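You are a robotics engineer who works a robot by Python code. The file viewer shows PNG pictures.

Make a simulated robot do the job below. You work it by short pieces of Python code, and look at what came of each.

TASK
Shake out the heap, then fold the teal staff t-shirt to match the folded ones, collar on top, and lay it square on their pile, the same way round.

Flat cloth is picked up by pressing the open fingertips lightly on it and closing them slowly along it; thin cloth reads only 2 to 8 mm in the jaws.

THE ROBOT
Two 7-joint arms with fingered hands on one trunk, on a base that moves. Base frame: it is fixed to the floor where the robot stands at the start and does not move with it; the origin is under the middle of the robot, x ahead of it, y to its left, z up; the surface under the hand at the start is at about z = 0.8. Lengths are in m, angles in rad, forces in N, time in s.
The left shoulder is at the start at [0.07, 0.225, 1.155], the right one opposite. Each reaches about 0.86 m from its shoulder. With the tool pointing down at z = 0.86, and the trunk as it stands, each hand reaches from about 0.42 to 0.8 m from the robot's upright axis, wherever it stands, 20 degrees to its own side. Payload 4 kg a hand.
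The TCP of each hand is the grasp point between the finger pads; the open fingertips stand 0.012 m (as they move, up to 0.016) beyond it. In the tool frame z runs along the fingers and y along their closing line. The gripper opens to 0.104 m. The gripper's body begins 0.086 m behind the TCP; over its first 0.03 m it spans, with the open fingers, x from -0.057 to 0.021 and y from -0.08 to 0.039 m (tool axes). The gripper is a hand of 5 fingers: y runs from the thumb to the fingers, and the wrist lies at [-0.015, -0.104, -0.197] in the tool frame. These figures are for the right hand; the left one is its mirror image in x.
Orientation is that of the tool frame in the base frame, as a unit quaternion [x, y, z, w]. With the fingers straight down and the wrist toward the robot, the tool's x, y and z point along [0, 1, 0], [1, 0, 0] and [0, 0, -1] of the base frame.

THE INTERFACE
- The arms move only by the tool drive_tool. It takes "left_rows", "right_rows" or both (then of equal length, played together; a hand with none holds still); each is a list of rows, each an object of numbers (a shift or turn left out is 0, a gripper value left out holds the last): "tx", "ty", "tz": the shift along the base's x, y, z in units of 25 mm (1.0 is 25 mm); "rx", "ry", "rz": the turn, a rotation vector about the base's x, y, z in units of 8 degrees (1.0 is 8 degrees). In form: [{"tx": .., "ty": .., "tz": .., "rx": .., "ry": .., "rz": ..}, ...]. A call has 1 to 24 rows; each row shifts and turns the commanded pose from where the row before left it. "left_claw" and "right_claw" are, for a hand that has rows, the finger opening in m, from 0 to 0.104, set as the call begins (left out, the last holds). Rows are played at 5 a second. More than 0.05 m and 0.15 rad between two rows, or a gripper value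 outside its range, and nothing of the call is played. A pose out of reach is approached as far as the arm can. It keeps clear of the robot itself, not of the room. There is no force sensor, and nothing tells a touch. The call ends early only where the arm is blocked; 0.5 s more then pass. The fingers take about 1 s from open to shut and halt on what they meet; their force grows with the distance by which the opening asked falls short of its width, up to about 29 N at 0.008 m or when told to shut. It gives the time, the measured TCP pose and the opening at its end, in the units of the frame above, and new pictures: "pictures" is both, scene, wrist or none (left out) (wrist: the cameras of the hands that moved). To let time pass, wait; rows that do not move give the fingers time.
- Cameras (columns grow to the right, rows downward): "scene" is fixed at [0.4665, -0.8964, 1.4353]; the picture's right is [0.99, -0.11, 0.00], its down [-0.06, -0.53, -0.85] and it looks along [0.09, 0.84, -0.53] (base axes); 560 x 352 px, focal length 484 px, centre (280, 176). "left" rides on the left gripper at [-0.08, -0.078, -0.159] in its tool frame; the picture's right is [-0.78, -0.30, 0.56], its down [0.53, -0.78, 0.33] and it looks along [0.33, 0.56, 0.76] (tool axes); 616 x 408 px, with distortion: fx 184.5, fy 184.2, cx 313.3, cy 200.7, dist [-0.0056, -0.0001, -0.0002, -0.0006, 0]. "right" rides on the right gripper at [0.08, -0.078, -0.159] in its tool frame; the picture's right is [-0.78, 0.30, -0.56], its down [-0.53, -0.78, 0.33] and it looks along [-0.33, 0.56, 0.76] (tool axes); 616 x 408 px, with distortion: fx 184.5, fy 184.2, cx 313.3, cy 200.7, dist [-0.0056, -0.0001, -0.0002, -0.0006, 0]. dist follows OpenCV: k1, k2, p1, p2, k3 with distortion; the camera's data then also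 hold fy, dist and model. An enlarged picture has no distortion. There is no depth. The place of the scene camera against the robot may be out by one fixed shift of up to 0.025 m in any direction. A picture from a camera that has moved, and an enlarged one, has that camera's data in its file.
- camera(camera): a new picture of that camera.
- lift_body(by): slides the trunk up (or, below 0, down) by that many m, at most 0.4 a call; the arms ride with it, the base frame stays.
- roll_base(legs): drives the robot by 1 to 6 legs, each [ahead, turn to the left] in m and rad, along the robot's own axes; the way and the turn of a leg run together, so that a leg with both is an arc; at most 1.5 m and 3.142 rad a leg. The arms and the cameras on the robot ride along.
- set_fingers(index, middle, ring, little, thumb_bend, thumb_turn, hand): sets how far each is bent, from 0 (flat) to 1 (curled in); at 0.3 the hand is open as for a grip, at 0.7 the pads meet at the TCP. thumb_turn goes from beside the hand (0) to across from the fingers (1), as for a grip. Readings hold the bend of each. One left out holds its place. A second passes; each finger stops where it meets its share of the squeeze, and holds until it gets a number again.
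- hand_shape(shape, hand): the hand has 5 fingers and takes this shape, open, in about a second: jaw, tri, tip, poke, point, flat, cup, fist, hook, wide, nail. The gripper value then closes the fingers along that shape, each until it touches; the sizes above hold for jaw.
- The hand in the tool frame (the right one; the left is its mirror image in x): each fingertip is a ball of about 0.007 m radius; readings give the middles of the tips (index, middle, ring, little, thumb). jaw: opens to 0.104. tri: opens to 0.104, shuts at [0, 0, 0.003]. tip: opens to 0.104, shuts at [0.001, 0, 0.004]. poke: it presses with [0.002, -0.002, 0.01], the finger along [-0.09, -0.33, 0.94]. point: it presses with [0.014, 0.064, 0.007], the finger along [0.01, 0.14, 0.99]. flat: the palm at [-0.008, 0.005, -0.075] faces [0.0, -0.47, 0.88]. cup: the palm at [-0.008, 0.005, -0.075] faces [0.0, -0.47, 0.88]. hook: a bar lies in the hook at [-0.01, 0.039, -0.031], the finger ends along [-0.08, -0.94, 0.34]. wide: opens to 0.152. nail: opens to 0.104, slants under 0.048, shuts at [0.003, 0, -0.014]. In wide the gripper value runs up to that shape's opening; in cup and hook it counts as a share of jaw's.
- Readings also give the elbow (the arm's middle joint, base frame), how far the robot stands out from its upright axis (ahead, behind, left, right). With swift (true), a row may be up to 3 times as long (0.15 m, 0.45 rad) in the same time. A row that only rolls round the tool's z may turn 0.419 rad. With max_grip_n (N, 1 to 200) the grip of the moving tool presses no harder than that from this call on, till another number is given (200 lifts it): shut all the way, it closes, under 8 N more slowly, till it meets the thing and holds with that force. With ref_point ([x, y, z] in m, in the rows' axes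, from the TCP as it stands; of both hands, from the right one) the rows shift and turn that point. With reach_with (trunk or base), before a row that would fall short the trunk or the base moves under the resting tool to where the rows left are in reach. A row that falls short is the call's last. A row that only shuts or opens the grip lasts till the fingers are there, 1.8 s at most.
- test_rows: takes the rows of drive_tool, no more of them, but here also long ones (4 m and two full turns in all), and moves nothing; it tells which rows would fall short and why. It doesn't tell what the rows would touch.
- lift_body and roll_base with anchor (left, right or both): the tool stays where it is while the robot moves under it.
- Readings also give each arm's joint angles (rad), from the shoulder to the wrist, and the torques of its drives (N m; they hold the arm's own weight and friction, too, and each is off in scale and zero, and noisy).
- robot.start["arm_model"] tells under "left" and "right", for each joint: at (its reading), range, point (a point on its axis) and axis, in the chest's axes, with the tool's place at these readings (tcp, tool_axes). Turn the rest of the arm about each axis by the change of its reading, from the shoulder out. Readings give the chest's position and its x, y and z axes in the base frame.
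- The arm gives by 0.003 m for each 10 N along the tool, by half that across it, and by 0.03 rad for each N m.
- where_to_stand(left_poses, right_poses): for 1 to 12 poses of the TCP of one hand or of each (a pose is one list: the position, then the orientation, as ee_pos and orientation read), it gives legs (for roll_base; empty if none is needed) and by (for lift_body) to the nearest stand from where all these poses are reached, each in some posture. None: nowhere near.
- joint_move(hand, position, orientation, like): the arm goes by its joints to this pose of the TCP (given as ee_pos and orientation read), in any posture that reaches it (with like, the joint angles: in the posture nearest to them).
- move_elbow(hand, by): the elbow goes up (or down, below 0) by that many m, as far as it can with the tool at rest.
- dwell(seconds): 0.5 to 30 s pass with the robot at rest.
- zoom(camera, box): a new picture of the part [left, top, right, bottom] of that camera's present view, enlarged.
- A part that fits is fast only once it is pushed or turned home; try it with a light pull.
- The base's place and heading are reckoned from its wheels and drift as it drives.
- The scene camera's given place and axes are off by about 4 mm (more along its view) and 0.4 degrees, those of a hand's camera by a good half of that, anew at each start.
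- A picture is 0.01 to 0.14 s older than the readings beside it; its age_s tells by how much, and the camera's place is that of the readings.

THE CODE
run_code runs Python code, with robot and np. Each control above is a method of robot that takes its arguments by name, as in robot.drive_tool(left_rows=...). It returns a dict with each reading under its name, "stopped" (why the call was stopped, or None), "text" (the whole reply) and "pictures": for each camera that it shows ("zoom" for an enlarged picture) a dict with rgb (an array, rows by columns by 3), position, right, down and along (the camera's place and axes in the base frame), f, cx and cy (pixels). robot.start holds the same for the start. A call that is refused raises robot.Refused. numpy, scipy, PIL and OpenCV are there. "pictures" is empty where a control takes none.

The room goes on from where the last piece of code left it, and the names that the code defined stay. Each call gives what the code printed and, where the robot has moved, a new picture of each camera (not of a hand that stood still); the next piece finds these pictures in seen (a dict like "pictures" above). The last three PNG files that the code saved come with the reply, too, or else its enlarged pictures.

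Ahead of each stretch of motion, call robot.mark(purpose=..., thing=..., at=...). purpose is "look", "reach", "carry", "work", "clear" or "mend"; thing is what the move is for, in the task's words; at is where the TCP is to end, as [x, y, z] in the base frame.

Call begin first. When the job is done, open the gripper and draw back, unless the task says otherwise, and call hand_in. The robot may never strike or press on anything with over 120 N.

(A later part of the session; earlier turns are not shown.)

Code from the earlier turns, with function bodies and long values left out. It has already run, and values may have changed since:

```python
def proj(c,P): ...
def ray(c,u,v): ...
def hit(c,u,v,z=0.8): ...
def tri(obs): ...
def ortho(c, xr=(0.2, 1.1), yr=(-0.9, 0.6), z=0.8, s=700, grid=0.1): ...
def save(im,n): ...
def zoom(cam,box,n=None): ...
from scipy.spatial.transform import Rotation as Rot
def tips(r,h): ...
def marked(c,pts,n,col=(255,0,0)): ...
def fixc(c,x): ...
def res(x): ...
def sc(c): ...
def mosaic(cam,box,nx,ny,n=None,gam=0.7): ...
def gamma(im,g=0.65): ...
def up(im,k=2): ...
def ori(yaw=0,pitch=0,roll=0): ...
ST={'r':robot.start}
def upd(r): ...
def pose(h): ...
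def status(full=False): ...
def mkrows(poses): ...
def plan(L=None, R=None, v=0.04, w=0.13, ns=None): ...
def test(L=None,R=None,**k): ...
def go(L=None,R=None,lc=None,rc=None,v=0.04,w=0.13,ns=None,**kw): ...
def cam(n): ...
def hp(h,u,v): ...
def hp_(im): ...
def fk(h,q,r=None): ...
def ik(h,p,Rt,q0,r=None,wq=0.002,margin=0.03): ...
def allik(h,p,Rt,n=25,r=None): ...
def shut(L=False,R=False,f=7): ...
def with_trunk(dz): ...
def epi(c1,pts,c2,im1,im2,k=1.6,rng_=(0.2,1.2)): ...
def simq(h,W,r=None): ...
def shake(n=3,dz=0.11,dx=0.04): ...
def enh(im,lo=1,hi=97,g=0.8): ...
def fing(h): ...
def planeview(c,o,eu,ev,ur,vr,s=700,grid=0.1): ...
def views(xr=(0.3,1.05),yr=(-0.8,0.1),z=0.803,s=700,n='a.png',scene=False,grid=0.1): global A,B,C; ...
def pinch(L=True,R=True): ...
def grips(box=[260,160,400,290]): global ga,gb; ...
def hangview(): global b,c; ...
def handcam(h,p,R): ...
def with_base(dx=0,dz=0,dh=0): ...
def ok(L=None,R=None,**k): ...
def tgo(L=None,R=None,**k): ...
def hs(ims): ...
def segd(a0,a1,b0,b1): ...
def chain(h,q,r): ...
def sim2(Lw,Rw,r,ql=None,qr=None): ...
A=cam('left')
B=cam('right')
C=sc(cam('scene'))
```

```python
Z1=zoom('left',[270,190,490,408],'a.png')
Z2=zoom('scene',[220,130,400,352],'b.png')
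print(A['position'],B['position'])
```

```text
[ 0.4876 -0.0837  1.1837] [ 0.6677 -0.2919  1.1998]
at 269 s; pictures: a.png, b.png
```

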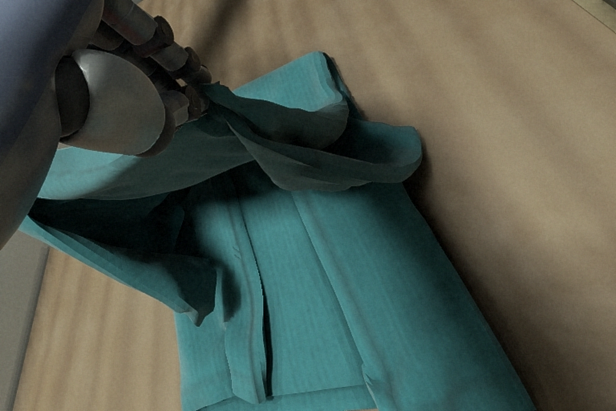

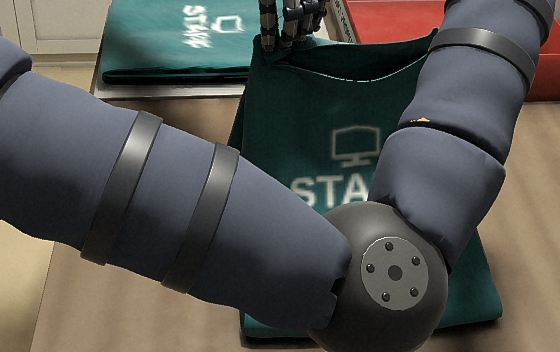

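```python
tgo([([0.606,-0.212,1.045],ori(-88,19)),([0.606,-0.205,1.005],ori(-87,19)),([0.592,-0.17,0.965],ori(-85,20))],
    [([0.803,-0.224,1.045],ori(71,11)),([0.803,-0.217,1.005],ori(71,10)),([0.795,-0.182,0.965],ori(71,9))],v=0.014)
status()
views(xr=(0.35,0.95),yr=(-0.6,0.15),z=0.81,s=800,scene=False)
Z1=zoom('left',[230,150,500,408],'b.png')
```

```text
left [ 0.592 -0.17   0.965] ypr [-85.  20.  -0.] gap 0.0 elb [0.393, 0.234, 1.138] q [ 1.23  0.9  -1.46  1.97  2.04 -0.73 -0.9 ]
right [ 0.795 -0.181  0.965] ypr [71.  9. -0.] gap 0.0 elb [0.565, -0.534, 1.057] q [ 1.03  0.31 -0.88  1.36  1.21 -1.13 -0.37]
t 271.4 base [0.1786, -0.2726, 0.127] chest [0.1777, -0.2694, 1.2092] out [0.68, 0.27, 0.54, 0.39]
at 272 s; pictures: scene, right, left, a.png, b.png
```

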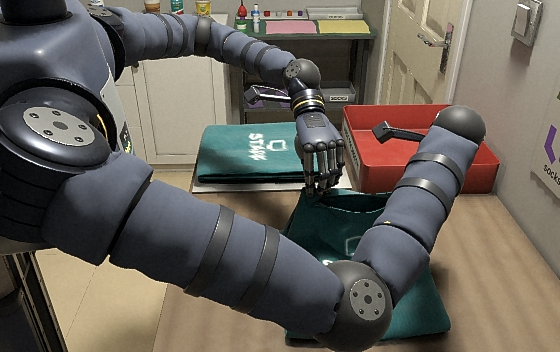

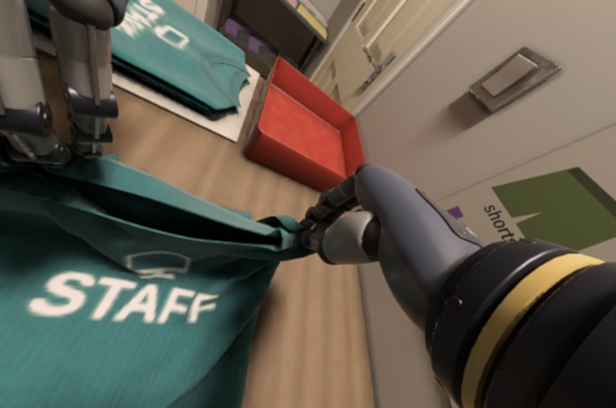

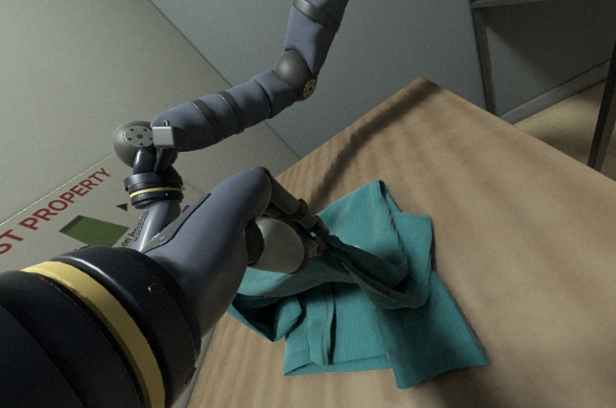

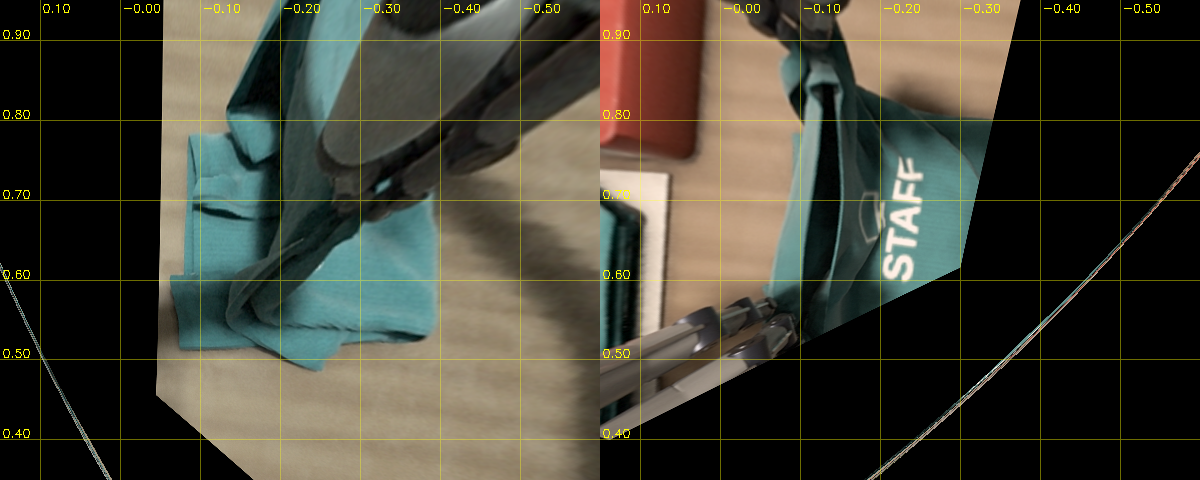

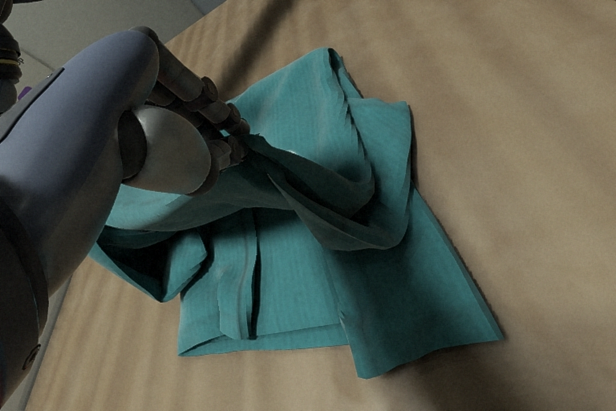

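```python
robot.mark(purpose='mend',thing='near sleeve of the teal staff t-shirt',at=[0.635,-0.275,1.088])
tgo([([0.62,-0.235,1.045],ori(-92,18)),([0.635,-0.28,1.088],ori(-98,16))],
    [([0.793,-0.24,1.045],ori(71,11)),([0.79,-0.275,1.088],ori(71,13))],v=0.022)
upd(robot.dwell(seconds=0.5))
status()
views(xr=(0.35,0.95),yr=(-0.6,0.15),z=0.81,s=800,scene=False)
Z1=zoom('left',[230,150,500,408],'b.png')
```

```text
left [ 0.634 -0.281  1.088] ypr [-98.  16.  -0.] gap 0.0 elb [0.504, 0.128, 1.196] q [ 1.52  0.46 -1.38  1.66  2.14 -1.01 -0.77]
right [ 0.79  -0.276  1.088] ypr [71. 13.  0.] gap 0.0 elb [0.564, -0.605, 1.101] q [ 1.14  0.54 -0.72  1.54  1.43 -1.31 -0.35]
t 274.5 base [0.1786, -0.2726, 0.127] chest [0.1777, -0.2699, 1.2086] out [0.67, 0.27, 0.42, 0.46]
at 275 s; pictures: scene, right, left, a.png, b.png
```

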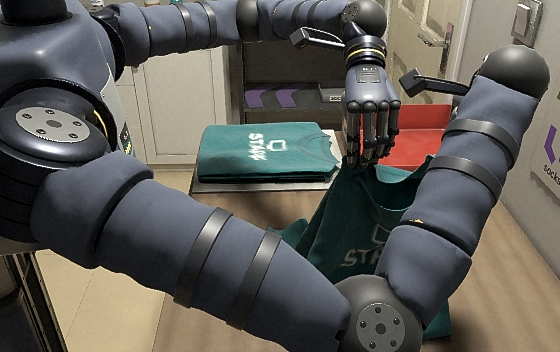

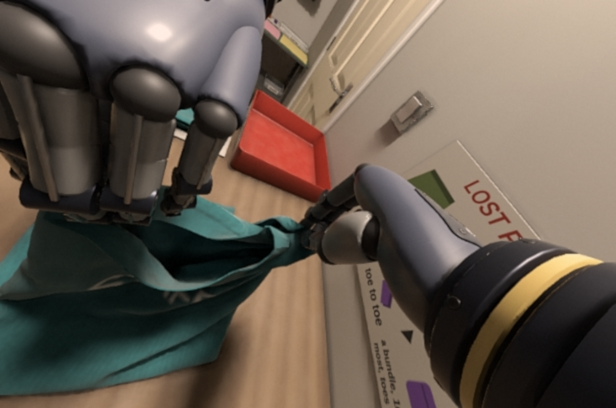

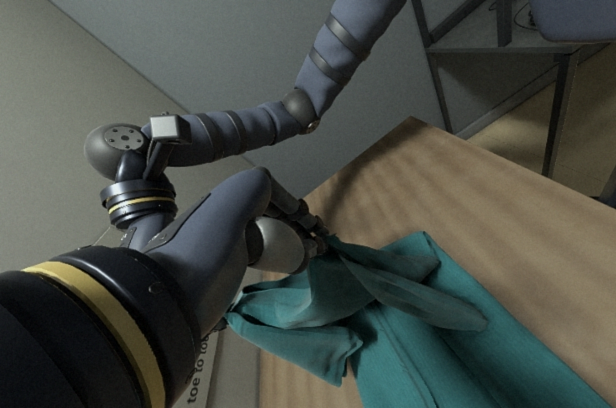

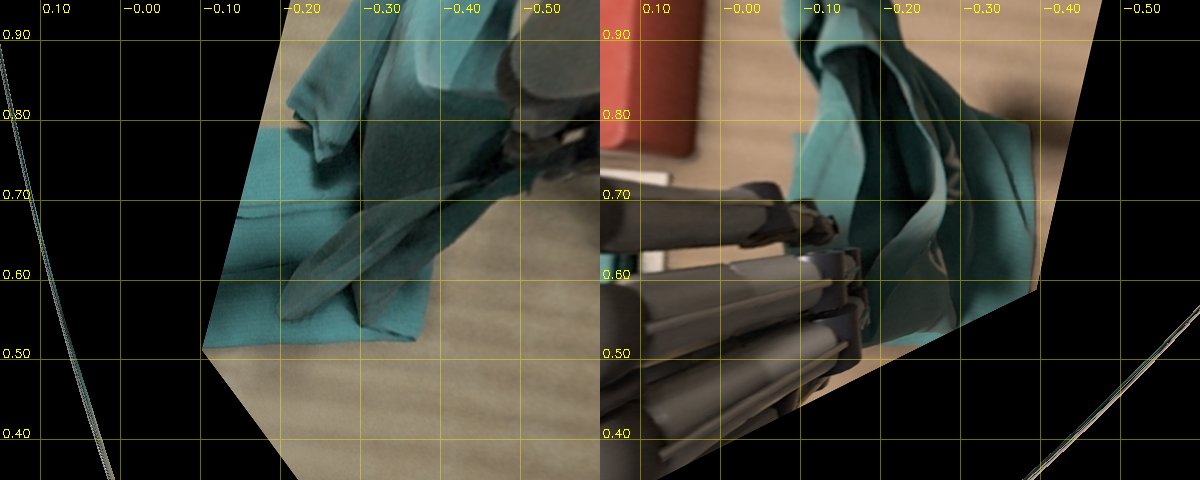

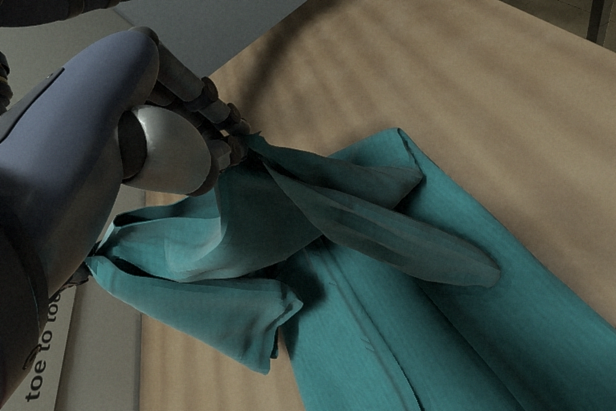

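```python
robot.mark(purpose='work',thing='teal staff t-shirt (fold in half)',at=[0.537,-0.07,0.845])
tgo([([0.628,-0.27,1.045],ori(-96,17)),([0.598,-0.222,1.0],ori(-90,19)),([0.572,-0.168,0.96],ori(-85,20))],
    [([0.786,-0.272,1.045],ori(71,12)),([0.782,-0.232,1.0],ori(71,10)),([0.772,-0.18,0.96],ori(71,9))],v=0.016)
status()
views(xr=(0.35,0.95),yr=(-0.6,0.15),z=0.81,s=800,scene=False)
Z1=zoom('left',[230,150,500,408],'b.png')
```

```text
left [ 0.572 -0.167  0.96 ] ypr [-86.  20.   0.] gap 0.0 elb [0.382, 0.241, 1.14] q [ 1.23  0.94 -1.48  2.04  2.01 -0.7  -0.89]
right [ 0.772 -0.179  0.96 ] ypr [71.  9.  0.] gap 0.0 elb [0.557, -0.544, 1.047] q [ 0.99  0.34 -0.89  1.46  1.18 -1.13 -0.3 ]
t 278.5 base [0.1786, -0.2726, 0.127] chest [0.1774, -0.2697, 1.2098] out [0.66, 0.27, 0.55, 0.4]
at 279 s; pictures: scene, right, left, a.png, b.png
```

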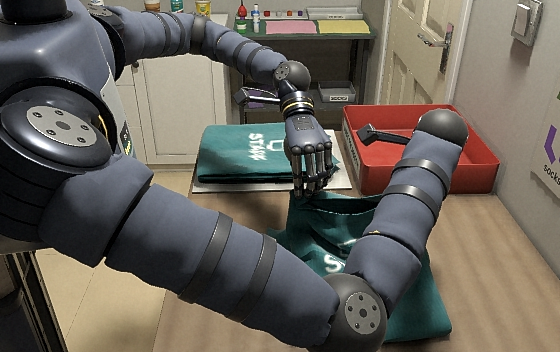

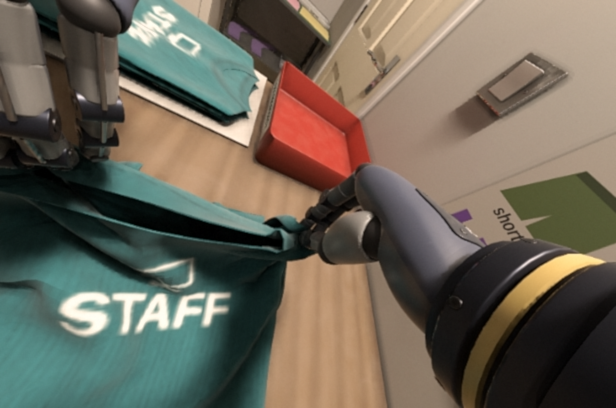

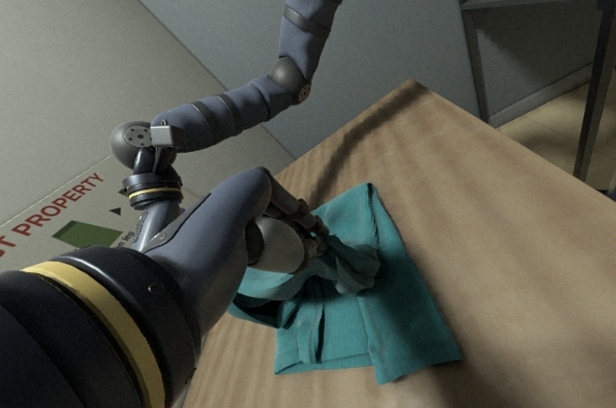

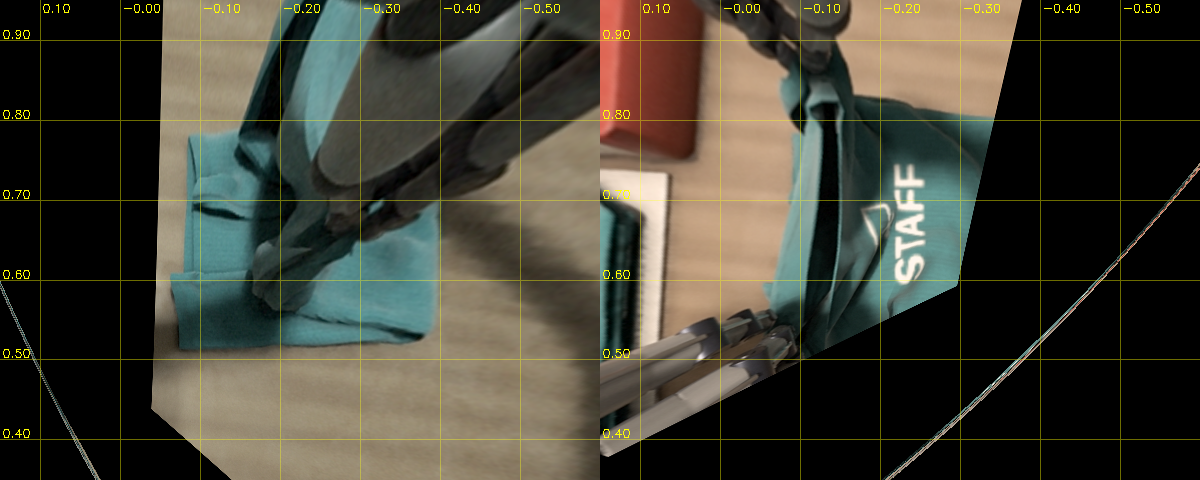

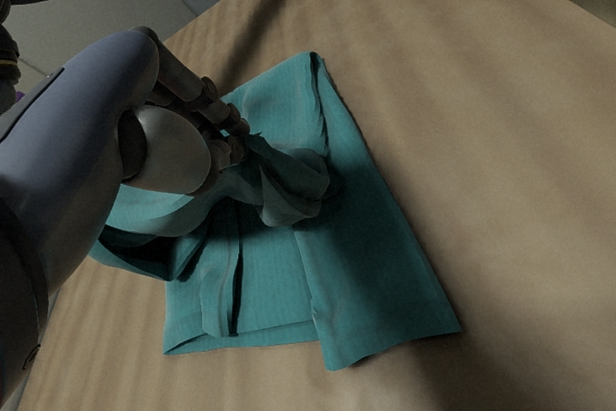

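```python
tgo([([0.545,-0.148,0.972],ori(-84,20)),([0.522,-0.132,0.968],ori(-83,21)),([0.522,-0.108,0.925],ori(-82,22))],
    [([0.752,-0.16,0.972],ori(71,9)),([0.732,-0.145,0.968],ori(72,8)),([0.734,-0.12,0.925],ori(72,7))],v=0.014)
status()
views(xr=(0.35,0.95),yr=(-0.6,0.15),z=0.81,s=800,scene=False)
Z1=zoom('left',[230,150,500,408],'b.png')
```

```text
left [ 0.522 -0.108  0.925] ypr [-82.  22.  -0.] gap 0.0 elb [0.298, 0.275, 1.139] q [ 1.02  1.2  -1.43  2.14  2.13 -0.64 -1.16]
right [ 0.734 -0.12   0.925] ypr [72.  7. -0.] gap 0.0 elb [0.554, -0.505, 1.032] q [ 0.96  0.22 -0.98  1.46  1.03 -1.1  -0.18]
t 281.4 base [0.1786, -0.2726, 0.127] chest [0.1775, -0.2696, 1.2098] out [0.63, 0.27, 0.6, 0.36]
at 281 s; pictures: scene, right, left, a.png, b.png
```

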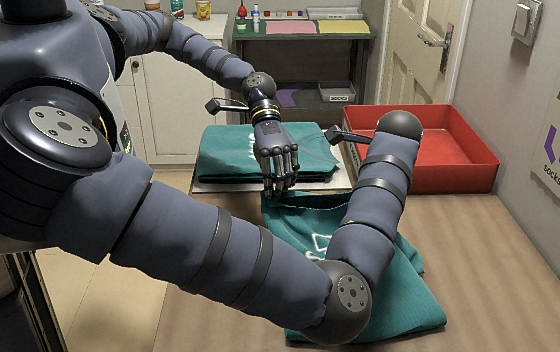

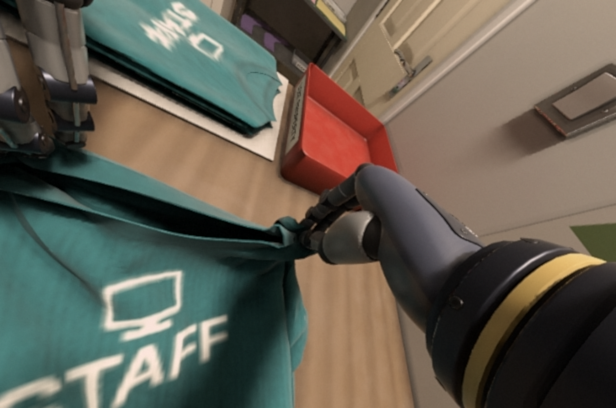

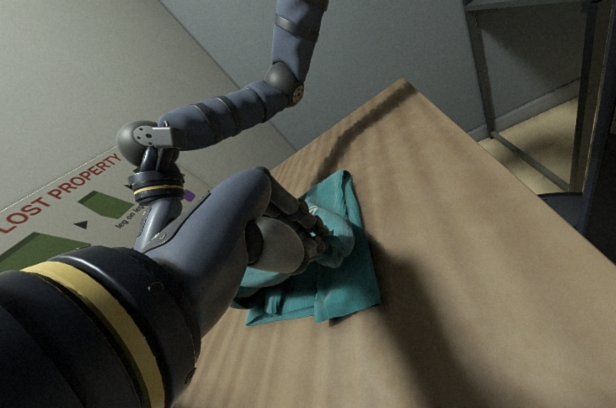

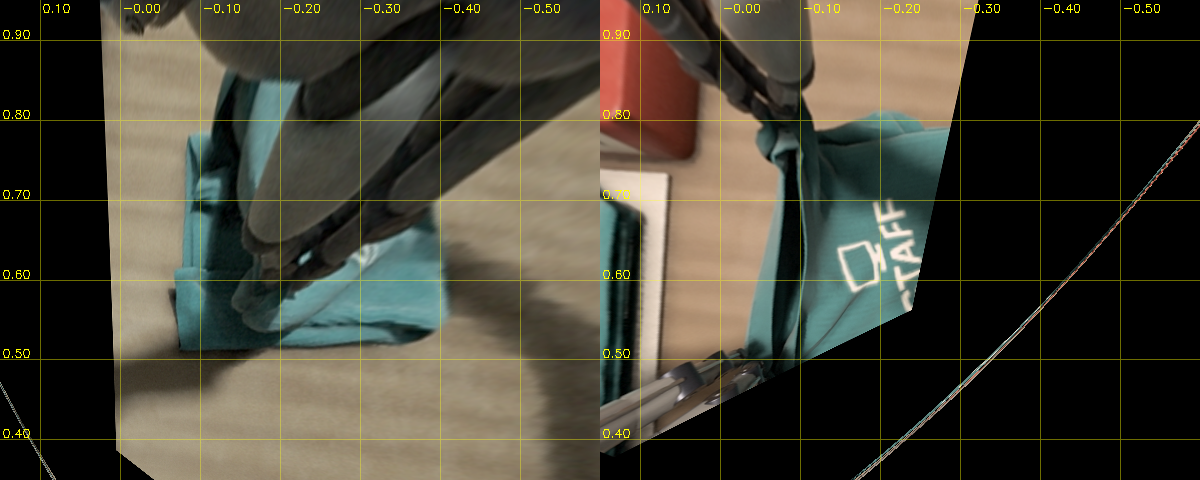

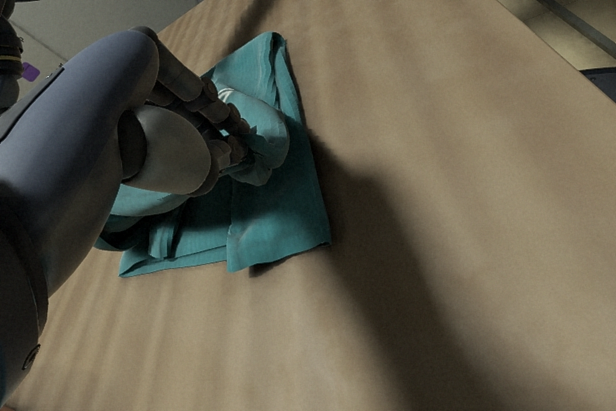

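```python
tgo([([0.542,-0.098,0.912],ori(-82,22)),([0.542,-0.078,0.875],ori(-81,22)),([0.54,-0.066,0.845],ori(-80,22))],
    [([0.757,-0.114,0.912],ori(72,7)),([0.759,-0.094,0.875],ori(72,6)),([0.758,-0.08,0.845],ori(72,5))],v=0.014)
status()
views(xr=(0.35,0.95),yr=(-0.55,0.15),z=0.815,s=700,scene=True)
Z1=zoom('scene',[230,170,470,352],'b.png')
```

```text
left [ 0.541 -0.067  0.845] ypr [-80.  22.   0.] gap 0.0 elb [0.293, 0.269, 1.112] q [ 0.84  1.16 -1.41  1.9   2.29 -0.66 -1.51]
right [ 0.758 -0.08   0.845] ypr [72.  5.  0.] gap 0.0 elb [0.546, -0.446, 1.0231] q [ 0.94  0.04 -1.02  1.09  1.04 -0.95 -0.38]
t 283.7 base [0.1786, -0.2726, 0.127] chest [0.1777, -0.2694, 1.2099] out [0.66, 0.27, 0.59, 0.31]
at 284 s; pictures: scene, right, left, a.png, b.png
```

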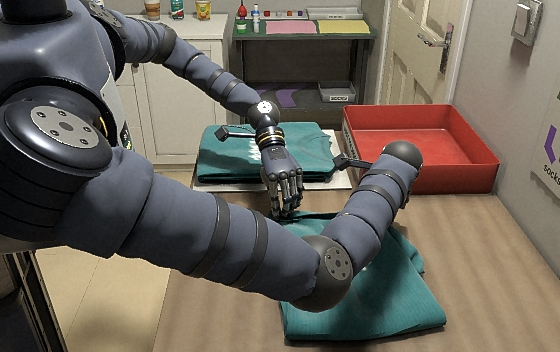

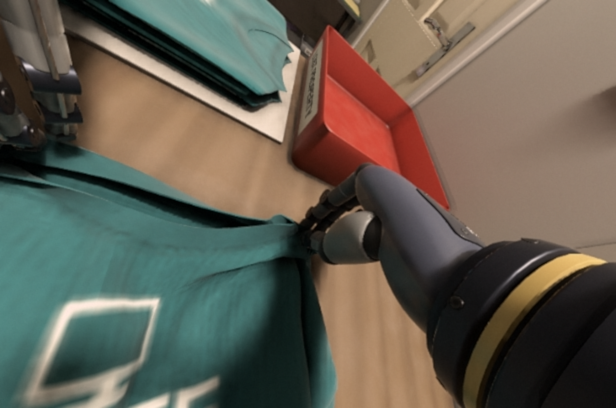

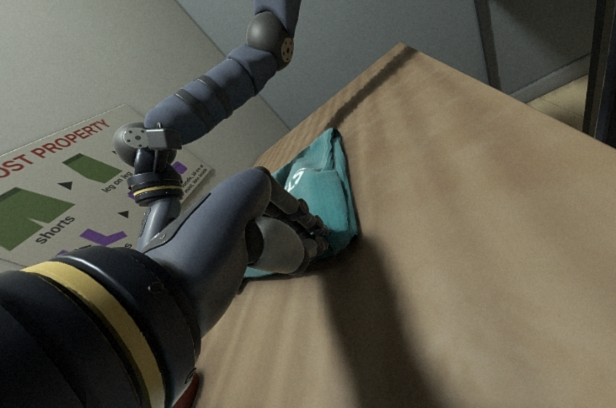

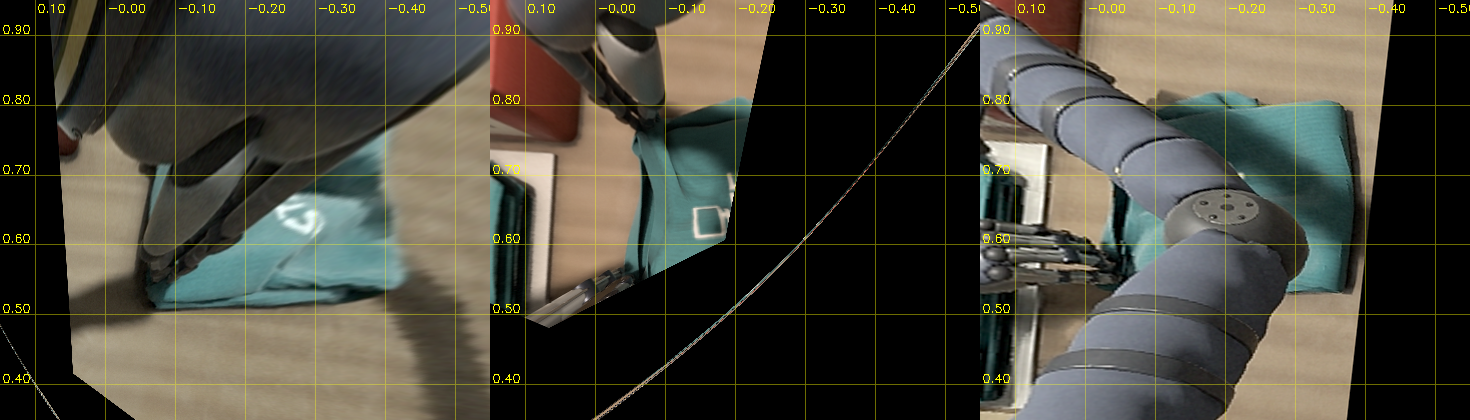

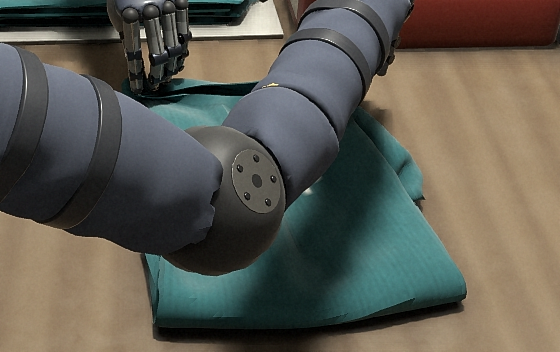

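```python
for h in ('left','right'):
    print(h,[j['range'] for j in robot.start['arm_model'][h]['joints']] if 'joints' in robot.start['arm_model'][h] else robot.start['arm_model'][h])
def with_pose(x,y,hd,z=None):
    r=dict(ST['r']);h0=r['robot x, y, heading'][2]
    r['chest position']=[x,y,r['chest position'][2] if z is None else z]
    r['chest axes']=(Rot.from_euler('z',np.radians(hd)-h0).as_matrix()@np.array(r['chest axes']).T).T.tolist();return r
```

```text
left {'at': [1.97554, 0.01292, -1.45805, 1.24337, -1.83382, 1.59523, -1.92754], 'range': [[-1.15192, 2.96706], [-0.40143, 2.56563], [-2.56563, 2.56563], [0.03491, 2.51327], [-2.86234, 2.86234], [-2.00713, 2.00713], [-3.00197, 3.00197]], 'point': [[0.0698, 0.1553, 0.0], [0.0698, 0.2253, 0.0], [0.1608, 0.2266, 0.039], [0.3724, 0.2097, 0.1322], [0.4163, 0.1234, 0.1617], [0.4721, -0.074, 0.2101], [0.5052, -0.074, 0.1662]], 'axis': [[0.0, -1.0, 0.0002], [-0.394, 0.0002, 0.9191], [-0.919, -0.013, -0.394], [0.3928, -0.1127, -0.9127], [-0.2648, 0.9366, -0.2296], [0.7483, 0.3497, 0.5637], [-0.6016, -0.0003, 0.7988]], 'slides': [False, False, False, False, False, False, False], 'tcp': [0.5765, -0.089, 0.0129], 'tool_axes': [[-0.0005, 1.0, 0.0], [1.0, 0.0005, -0.0002], [-0.0002, 0.0, -1.0]]}
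right {'at': [0.13265, 1.31615, 0.8032, 1.89927, 1.44217, -1.89927, 0.1494], 'range': [[-1.15192, 2.96706], [-0.40143, 2.56563], [-2.56563, 2.56563], [0.03491, 2.51327], [-2.86234, 2.86234], [-2.00713, 2.00713], [-3.00197, 3.00197]], 'point': [[0.0698, -0.1547, 0.0001], [0.0698, -0.2247, 0.0001], [0.0731, -0.3205, -0.0246], [0.0927, -0.5477, -0.0665], [0.1521, -0.5532, 0.0152], [0.2688, -0.5236, 0.1883], [0.3019, -0.5235, 0.1443]], 'axis': [[0.0, -1.0, 0.0002], [-0.9912, 0.0, -0.1324], [0.0334, -0.9678, -0.2494], [-0.8022, -0.1748, 0.5709], [0.5535, 0.1408, 0.8209], [0.1191, -0.9889, 0.0893], [0.6017, 0.0003, -0.7987]], 'slides': [False, False, False, False, False, False, False], 'tcp': [0.3732, -0.5085, -0.009], 'tool_axes': [[-0.0001, 1.0, 0.0002], [1.0, 0.0001, -0.0002], [-0.0002, 0.0002, -1.0]]}
at 284 s; pictures: none, as the robot has not moved
```

```python
def interp(W,n=3):
    out=[W[0]]
    for (a,Ra),(b,Rb) in zip(W[:-1],W[1:]):
        a=np.array(a);b=np.array(b);rv=(Rb*Ra.inv()).as_rotvec()
        for k in range(1,n+1): out.append((a+(b-a)*k/n,Rot.from_rotvec(rv*k/n)*Ra))
    return out
def simk(Lw,Rw,r,ql=None,qr=None,n=3):
    ql=np.array(ST['r']['left_joint angles']) if ql is None else ql;qr=np.array(ST['r']['right_joint angles']) if qr is None else qr
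    for i,((pl,Rl),(pr,Rr)) in enumerate(zip(interp(Lw,n),interp(Rw,n))):
        ql,el=ik('left',np.array(pl),Rl,ql,r);qr,er=ik('right',np.array(pr),Rr,qr,r)
        if i%n==0:
            d=min(segd(*x,*y) for x in chain('left',ql,r) for y in chain('right',qr,r))
            print('L',ql.round(2),round(el,3),fk('left',ql,r)[2][3].round(2),'R',qr.round(2),round(er,3),fk('right',qr,r)[2][3].round(2),'d',round(d,3))
    return ql,qr
Lw=[([0.53,-0.08,1.0],ori(-45,10)),([0.53,-0.10,0.815],ori(-15,0)),([0.52,-0.02,1.15],ori(-40,10)),([0.44,0.35,1.2],ori(-95,0,-20)),([0.53,0.35,1.03],ori(-100,0,-10)),([0.665,0.345,0.865],ori(-100,0))]
Rw=[([0.75,-0.1,1.0],ori(75,5)),([0.76,-0.085,0.815],ori(80,0)),([0.70,-0.14,1.15],ori(50,15)),([0.45,0.12,1.2],ori(0,35)),([0.54,0.12,1.03],ori(-5,20)),([0.68,0.115,0.865],ori(-10,0))]
for b in [(0.15,0.05,0,1.21),(0.15,0.12,-10,1.21),(0.12,0.1,0,1.25),(0.16,0.18,-20,1.21)]:
    print(b);simk(Lw,Rw,with_pose(*b))
```

```text
(0.15, 0.05, 0, 1.21)
L [ 2.65 -0.37 -2.51  2.15  2.83  0.42  0.23] 0.036 [0.38 0.14 1.47] R [ 1.03  0.59 -0.72  1.4   1.51 -1.43 -0.74] 0.0 [ 0.47 -0.35  1.08] d 0.145
L [ 2.25 -0.37 -2.54  1.81  2.83  0.01  0.51] 0.184 [0.47 0.15 1.39] R [ 0.88  0.43 -0.84  1.06  1.41 -1.24 -1.09] 0.0 [ 0.47 -0.3   1.03] d 0.096
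L [ 2.94 -0.03 -2.44  2.21  2.83  0.03  0.23] 0.035 [0.3  0.25 1.53] R [ 1.06  0.84 -0.5   1.85  1.46 -1.38 -0.09] 0.0 [ 0.43 -0.41  1.11] d 0.173
L [ 2.89  1.27 -2.54  1.95  2.71 -1.7  -0.87] 0.0 [0.26 0.59 1.31] R [ 2.43 -0.17 -1.43  2.31  1.41 -1.98  2.42] 0.0 [ 0.43 -0.1   1.46] d 0.131
L [ 2.38  1.18 -2.54  1.87  2.48 -1.29 -1.36] 0.0 [0.33 0.58 1.3 ] R [ 2.09 -0.18 -1.94  2.18  1.09 -1.68  2.48] 0.0 [ 0.5  -0.1   1.36] d 0.177
L [ 1.73  0.85 -2.34  1.33  2.65 -1.01 -1.84] 0.0 [0.45 0.51 1.23] R [ 1.7  -0.07 -2.2   1.56  1.03 -1.16  2.08] 0.0 [ 0.55 -0.13  1.24] d 0.15
(0.15, 0.12, -10, 1.21)
L [ 2.67 -0.37 -2.54  2.07  2.83  0.3   0.36] 0.057 [0.39 0.18 1.47] R [ 1.14  0.4  -0.74  1.12  1.52 -1.51 -0.97] 0.0 [ 0.44 -0.28  1.09] d 0.137
L [ 1.66 -0.37 -2.29  1.62  0.94 -1.13  2.26] 0.0 [0.53 0.15 1.22] R [ 1.02  0.22 -0.84  0.71  1.43 -1.32 -1.36] 0.0 [ 0.45 -0.22  1.05] d 0.1
L [ 2.36  0.28 -1.81  2.21  1.31 -1.02  1.62] 0.0 [0.5  0.36 1.44] R [ 1.14  0.67 -0.54  1.62  1.5  -1.44 -0.33] 0.0 [ 0.39 -0.35  1.11] d 0.17
L [ 2.15  1.51 -1.55  2.14  2.62 -1.7  -0.44] 0.0 [0.35 0.65 1.23] R [ 2.33 -0.05 -1.37  2.48  1.27 -1.98  2.32] 0.0 [ 0.42 -0.12  1.44] d 0.155
L [ 1.85  1.49 -1.82  2.08  2.23 -1.36 -0.99] 0.0 [0.36 0.64 1.22] R [ 2.   -0.07 -1.91  2.28  0.91 -1.68  2.35] 0.0 [ 0.48 -0.12  1.34] d 0.177
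L [ 1.48  1.15 -1.91  1.58  2.24 -0.97 -1.49] 0.0 [0.46 0.59 1.19] R [ 1.64 -0.04 -2.12  1.57  0.93 -1.14  1.93] 0.0 [ 0.51 -0.14  1.22] d 0.15
(0.12, 0.1, 0, 1.25)
L [ 2.38 -0.37 -2.54  1.92  2.83  0.36  0.1 ] 0.057 [0.41 0.2  1.46] R [ 1.02  0.58 -0.69  1.18  1.52 -1.43 -0.97] 0.0 [ 0.44 -0.29  1.11] d 0.147
L [ 1.41 -0.37 -2.22  1.41  0.76 -1.11  1.98] 0.0 [0.49 0.19 1.19] R [ 0.94  0.34 -0.78  0.67  1.45 -1.25 -1.41] 0.0 [ 0.45 -0.22  1.08] d 0.123
L [ 2.1   0.21 -1.75  2.12  1.13 -1.02  1.48] 0.0 [0.47 0.37 1.41] R [ 0.96  0.88 -0.46  1.71  1.51 -1.33 -0.31] 0.0 [ 0.38 -0.37  1.14] d 0.17
L [ 1.78  1.26 -1.39  1.98  2.49 -1.66 -0.63] 0.0 [0.3  0.63 1.28] R [ 2.32 -0.07 -1.59  2.48  1.26 -1.98  2.5 ] 0.002 [ 0.43 -0.08  1.47] d 0.167
L [ 1.48  1.15 -1.55  1.82  2.18 -1.37 -1.11] 0.0 [0.34 0.62 1.24] R [ 1.98 -0.05 -2.1   2.25  0.88 -1.65  2.49] 0.0 [ 0.5  -0.09  1.37] d 0.177
L [ 1.21  0.78 -1.57  1.17  2.12 -1.17 -1.59] 0.0 [0.42 0.54 1.16] R [ 1.63  0.03 -2.26  1.52  0.93 -1.06  2.05] 0.0 [ 0.52 -0.12  1.26] d 0.15
(0.16, 0.18, -20, 1.21)
L [ 2.74 -0.37 -2.54  2.02  2.83  0.13  0.52] 0.08 [0.38 0.2  1.48] R [ 1.26  0.19 -0.75  0.78  1.49 -1.58 -1.21] 0.0 [ 0.43 -0.21  1.12] d 0.132
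L [ 1.67 -0.37 -2.31  1.54  1.05 -1.14  2.3 ] 0.0 [0.54 0.14 1.23] R [ 1.22 -0.08 -0.82  0.13  1.43 -1.34 -1.73] 0.01 [ 0.46 -0.12  1.11] d 0.115
L [ 2.38  0.24 -1.83  2.17  1.34 -1.11  1.74] 0.0 [0.54 0.35 1.44] R [ 1.22  0.48 -0.55  1.37  1.51 -1.51 -0.53] 0.0 [ 0.37 -0.29  1.12] d 0.17
L [ 2.32  1.63 -1.59  2.31  2.64 -1.62 -0.19] 0.0 [0.41 0.68 1.21] R [ 2.18  0.01 -1.29  2.48  1.15 -1.98  2.08] 0.028 [ 0.41 -0.13  1.4 ] d 0.169
L [ 2.04  1.69 -1.96  2.28  2.15 -1.32 -0.79] 0.0 [0.4  0.68 1.19] R [ 1.82  0.05 -1.84  2.34  0.7  -1.71  2.11] 0.0 [ 0.45 -0.16  1.29] d 0.177
L [ 1.66  1.34 -2.15  1.8   2.2  -0.8  -1.36] 0.0 [0.5  0.63 1.21] R [ 1.52 -0.01 -1.98  1.56  0.81 -1.16  1.72] 0.0 [ 0.47 -0.15  1.19] d 0.15
at 284 s; pictures: none, as the robot has not moved
```

```python
Lw=[([0.54,-0.066,0.845],ori(-80,22)),([0.54,-0.045,0.92],ori(-75,15)),([0.60,-0.10,1.05],ori(-20,5))]
Rw=[([0.758,-0.08,0.845],ori(72,5)),([0.76,-0.07,0.92],ori(72,5)),([0.76,-0.30,1.05],ori(70,10))]
ql,qr=simk(Lw,Rw,ST['r'],n=5)
print(ok(Lw[1:],Rw[1:]))
def carry(p,R,b0,b1):
    dh=np.radians(b1[2])-b0[2];Q=Rot.from_euler('z',dh)
    return Q.apply(np.array(p)-[b0[0],b0[1],0])+[b1[0],b1[1],0],Q*R
b0=ST['r']['robot x, y, heading']
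for b in [(0.14,0.04,-5,1.21),(0.14,0.0,0,1.25),(0.14,0.08,-10,1.25)]:
    print(b)
    l0=carry(*Lw[-1],b0,b);r0=carry(*Rw[-1],b0,b);print(l0[0].round(2),r0[0].round(2))
    L2=[l0,([0.53,-0.09,0.92],ori(-20,0)),([0.53,-0.10,0.815],ori(-20,0)),([0.53,0.02,1.13],ori(-45,10)),([0.45,0.35,1.2],ori(-90,0,-30)),([0.53,0.35,1.03],ori(-100,0,-15)),([0.665,0.345,0.865],ori(-105,0))]
    R2=[r0,([0.76,-0.085,0.92],ori(80,0)),([0.76,-0.085,0.815],ori(80,0)),([0.72,-0.10,1.13],ori(55,15)),([0.46,0.12,1.2],ori(15,50)),([0.54,0.12,1.03],ori(5,30)),([0.68,0.115,0.865],ori(0,5))]
    simk(L2,R2,with_pose(*b),ql,qr,n=4)
```

```text
L [ 0.84  1.16 -1.41  1.9   2.28 -0.66 -1.5 ] 0.0 [0.29 0.27 1.11] R [ 0.94  0.04 -1.03  1.09  1.03 -0.95 -0.36] 0.0 [ 0.55 -0.45  1.02] d 0.146
L [ 1.06  1.3  -1.42  2.1   2.05 -0.69 -1.06] 0.0 [0.27 0.29 1.16] R [ 1.04  0.04 -1.    1.17  1.04 -1.08 -0.27] 0.0 [ 0.56 -0.44  1.05] d 0.148
L [ 1.4   0.95 -1.27  2.38  1.02 -1.32  0.97] 0.0 [0.39 0.24 1.18] R [ 1.01  0.62 -0.69  1.69  1.38 -1.32 -0.31] 0.0 [ 0.54 -0.63  1.08] d 0.247
True
(0.14, 0.04, -5, 1.21)
[0.59 0.12 1.05] [ 0.7  -0.11  1.05]
L [ 1.4   0.96 -1.27  2.39  1.03 -1.32  0.96] 0.0 [0.45 0.5  1.18] R [ 1.01  0.61 -0.7   1.69  1.38 -1.32 -0.3 ] 0.0 [ 0.42 -0.39  1.08] d 0.247
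L [ 1.19  0.12 -1.57  2.02  0.56 -1.69  1.53] 0.0 [0.54 0.25 1.09] R [ 1.08  0.31 -0.86  1.05  1.42 -1.39 -0.98] 0.0 [ 0.47 -0.3   1.07] d 0.141
L [ 1.05  0.11 -1.74  1.83  0.36 -1.49  1.57] 0.0 [0.51 0.25 1.04] R [ 0.98  0.24 -0.89  0.85  1.41 -1.24 -1.18] 0.0 [ 0.46 -0.28  1.04] d 0.146
L [ 1.56  0.63 -1.15  2.4   1.15 -1.45  1.05] 0.0 [0.52 0.41 1.21] R [ 1.14  0.55 -0.64  1.65  1.39 -1.36 -0.22] 0.0 [ 0.44 -0.38  1.11] d 0.181
L [ 1.24  1.41 -0.69  1.86  2.58 -1.96 -0.42] 0.0 [0.32 0.57 1.2 ] R [ 0.69 -0.37 -1.33  2.48 -0.8  -1.98  0.48] 0.011 [ 0.4  -0.07  0.98] d 0.122
L [ 0.96  1.35 -0.84  1.82  2.18 -1.69 -1.06] 0.0 [0.33 0.57 1.17] R [ 0.45 -0.18 -1.22  2.19 -0.66 -1.82  0.73] 0.0 [ 0.34 -0.13  0.92] d 0.191
L [ 0.87  1.   -0.94  1.31  1.87 -1.49 -1.6 ] 0.0 [0.41 0.51 1.09] R [ 0.53 -0.22 -0.85  1.51 -0.26 -1.49  0.78] 0.0 [ 0.37 -0.12  0.94] d 0.165
(0.14, 0.0, 0, 1.25)
[0.58 0.12 1.05] [ 0.71 -0.1   1.05]
L [ 1.3   0.97 -1.33  2.39  0.89 -1.26  0.98] 0.0 [0.41 0.49 1.2 ] R [ 0.94  0.62 -0.71  1.69  1.35 -1.25 -0.34] 0.0 [ 0.44 -0.41  1.1 ] d 0.247
L [ 1.07  0.17 -1.6   2.02  0.44 -1.6   1.43] 0.0 [0.5  0.26 1.09] R [ 0.99  0.37 -0.87  1.12  1.39 -1.29 -0.92] 0.0 [ 0.48 -0.33  1.09] d 0.15
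L [ 0.93  0.15 -1.74  1.8   0.25 -1.39  1.47] 0.0 [0.47 0.26 1.05] R [ 0.9   0.28 -0.88  0.87  1.38 -1.14 -1.15] 0.0 [ 0.47 -0.3   1.06] d 0.147
L [ 1.48  0.72 -1.24  2.43  1.08 -1.3   0.95] 0.0 [0.47 0.43 1.23] R [ 1.02  0.62 -0.63  1.77  1.29 -1.29 -0.13] 0.0 [ 0.45 -0.41  1.12] d 0.181
L [ 1.33  1.37 -0.94  1.78  2.49 -1.98 -0.63] 0.0 [0.29 0.55 1.24] R [ 0.64 -0.35 -1.44  2.38 -0.92 -1.98  0.59] 0.0 [ 0.39 -0.09  1.01] d 0.097
L [ 1.08  1.26 -1.06  1.67  2.12 -1.7  -1.22] 0.0 [0.32 0.53 1.2 ] R [ 0.44 -0.15 -1.28  2.08 -0.72 -1.79  0.89] 0.0 [ 0.35 -0.16  0.96] d 0.205
L [ 0.98  0.86 -1.13  1.05  1.9  -1.48 -1.79] 0.0 [0.4  0.46 1.13] R [ 0.53 -0.19 -0.9   1.4  -0.28 -1.43  0.93] 0.0 [ 0.38 -0.15  0.98] d 0.165
(0.14, 0.08, -10, 1.25)
[0.59 0.12 1.05] [ 0.69 -0.12  1.05]
L [ 1.3   0.97 -1.33  2.39  0.89 -1.26  0.98] 0.0 [0.49 0.51 1.2 ] R [ 0.94  0.62 -0.71  1.69  1.35 -1.25 -0.34] 0.0 [ 0.37 -0.37  1.1 ] d 0.247
L [ 1.08  0.1  -1.58  1.91  0.44 -1.68  1.54] 0.0 [0.54 0.25 1.09] R [ 1.1   0.2  -0.88  0.82  1.43 -1.37 -1.18] 0.0 [ 0.45 -0.26  1.11] d 0.116
L [ 0.94  0.07 -1.72  1.68  0.28 -1.46  1.58] 0.0 [0.51 0.25 1.05] R [ 1.05  0.06 -0.87  0.43  1.44 -1.22 -1.49] 0.0 [ 0.46 -0.21  1.1 ] d 0.14
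L [ 1.45  0.58 -1.22  2.43  0.96 -1.52  1.15] 0.0 [0.56 0.4  1.22] R [ 1.09  0.51 -0.65  1.56  1.41 -1.32 -0.38] 0.0 [ 0.41 -0.35  1.13] d 0.181
L [ 1.2   1.6  -0.83  2.03  2.57 -1.76 -0.53] 0.0 [0.32 0.61 1.26] R [ 0.71 -0.28 -1.42  2.48 -0.75 -1.98  0.62] 0.023 [ 0.39 -0.08  1.02] d 0.117
L [ 0.97  1.48 -1.04  1.93  2.19 -1.47 -1.09] 0.0 [0.35 0.6  1.23] R [ 0.51 -0.01 -1.31  2.22 -0.54 -1.74  0.9 ] 0.0 [ 0.34 -0.16  0.96] d 0.205
L [ 0.85  1.09 -1.12  1.38  1.97 -1.27 -1.6 ] 0.0 [0.43 0.55 1.15] R [ 0.59 -0.11 -1.02  1.46 -0.11 -1.38  0.89] 0.0 [ 0.37 -0.14  0.99] d 0.165
at 284 s; pictures: scene
```

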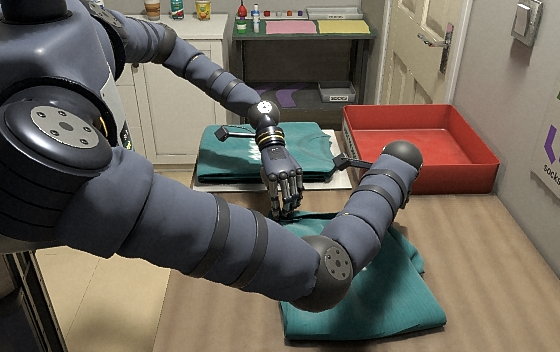

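```python
robot.mark(purpose='clear',thing='teal staff t-shirt',at=[0.60,-0.10,1.05])
go([([0.54,-0.063,0.84],None),([0.54,-0.058,0.842],None),([0.54,-0.045,0.875],None)],[([0.758,-0.077,0.84],None),([0.759,-0.072,0.842],None),([0.76,-0.062,0.875],None)],lc=0.035,rc=0.035,ns=[2,2,2])
tgo([([0.545,-0.045,0.93],ori(-72,15)),([0.60,-0.10,1.05],ori(-20,5))],[([0.76,-0.075,0.93],ori(72,5)),([0.76,-0.30,1.05],ori(70,10))],lc=0.06,rc=0.06)
status()
views(xr=(0.35,0.95),yr=(-0.55,0.15),z=0.815,s=700,scene=True)
Z1=zoom('scene',[230,170,470,352],'b.png')
```

```text
left [ 0.601 -0.1    1.05 ] ypr [-20.   5.   0.] gap 0.0583 elb [0.391, 0.244, 1.193] q [ 1.47  0.95 -1.35  2.38  1.03 -1.3   1.  ]
right [ 0.759 -0.3    1.05 ] ypr [70. 10. -0.] gap 0.0587 elb [0.541, -0.635, 1.081] q [ 1.03  0.63 -0.72  1.7   1.4  -1.31 -0.3 ]
t 288.5 base [0.1786, -0.2726, 0.127] chest [0.1776, -0.2693, 1.2087] out [0.64, 0.27, 0.55, 0.49]
at 288 s; pictures: scene, right, left, a.png, b.png
```

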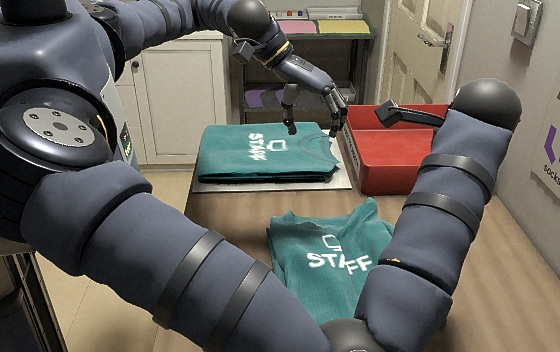

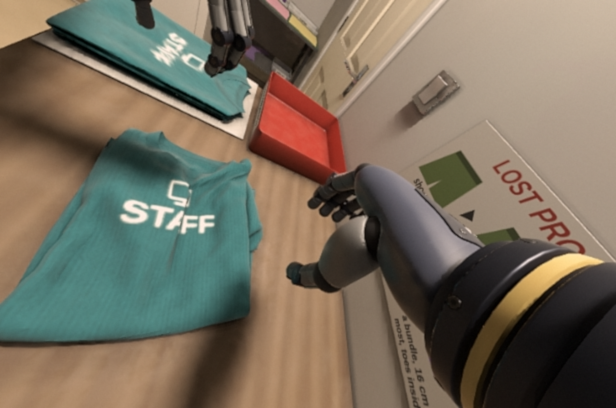

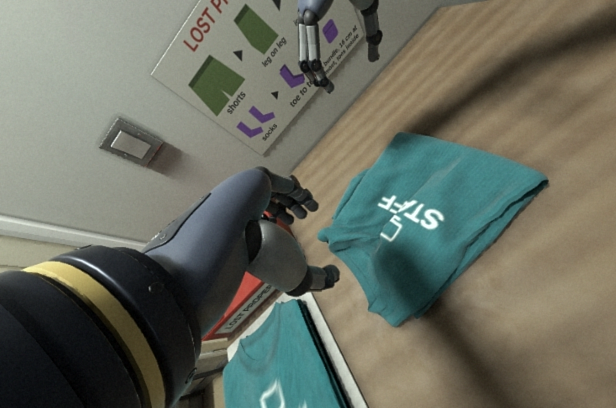

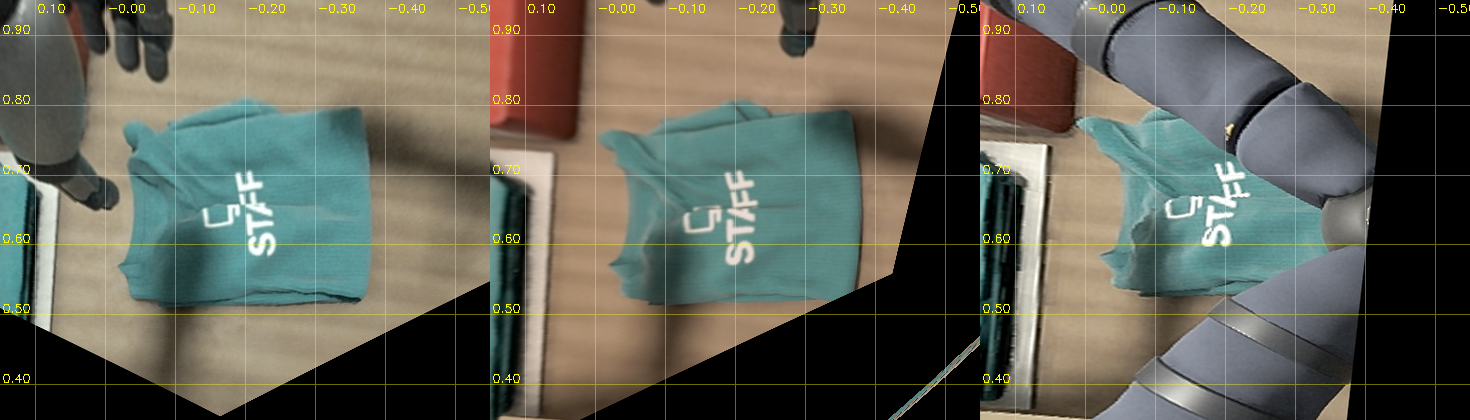

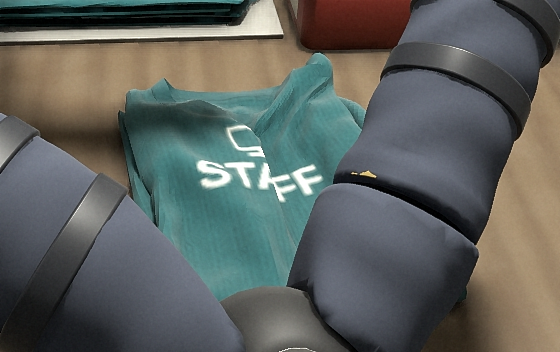

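```python
ZL=zoom('left',[300,110,570,340],'a.png')
ZR=zoom('right',[60,110,300,270],'b.png')
save(np.hstack([gamma(ortho(x,(0.47,0.85),(-0.42,0.02),0.82,1500,0.05),0.8) for x in (ZL,ZR)]),'c.png')
```

```text
at 288 s; pictures: a.png, b.png, c.png
```

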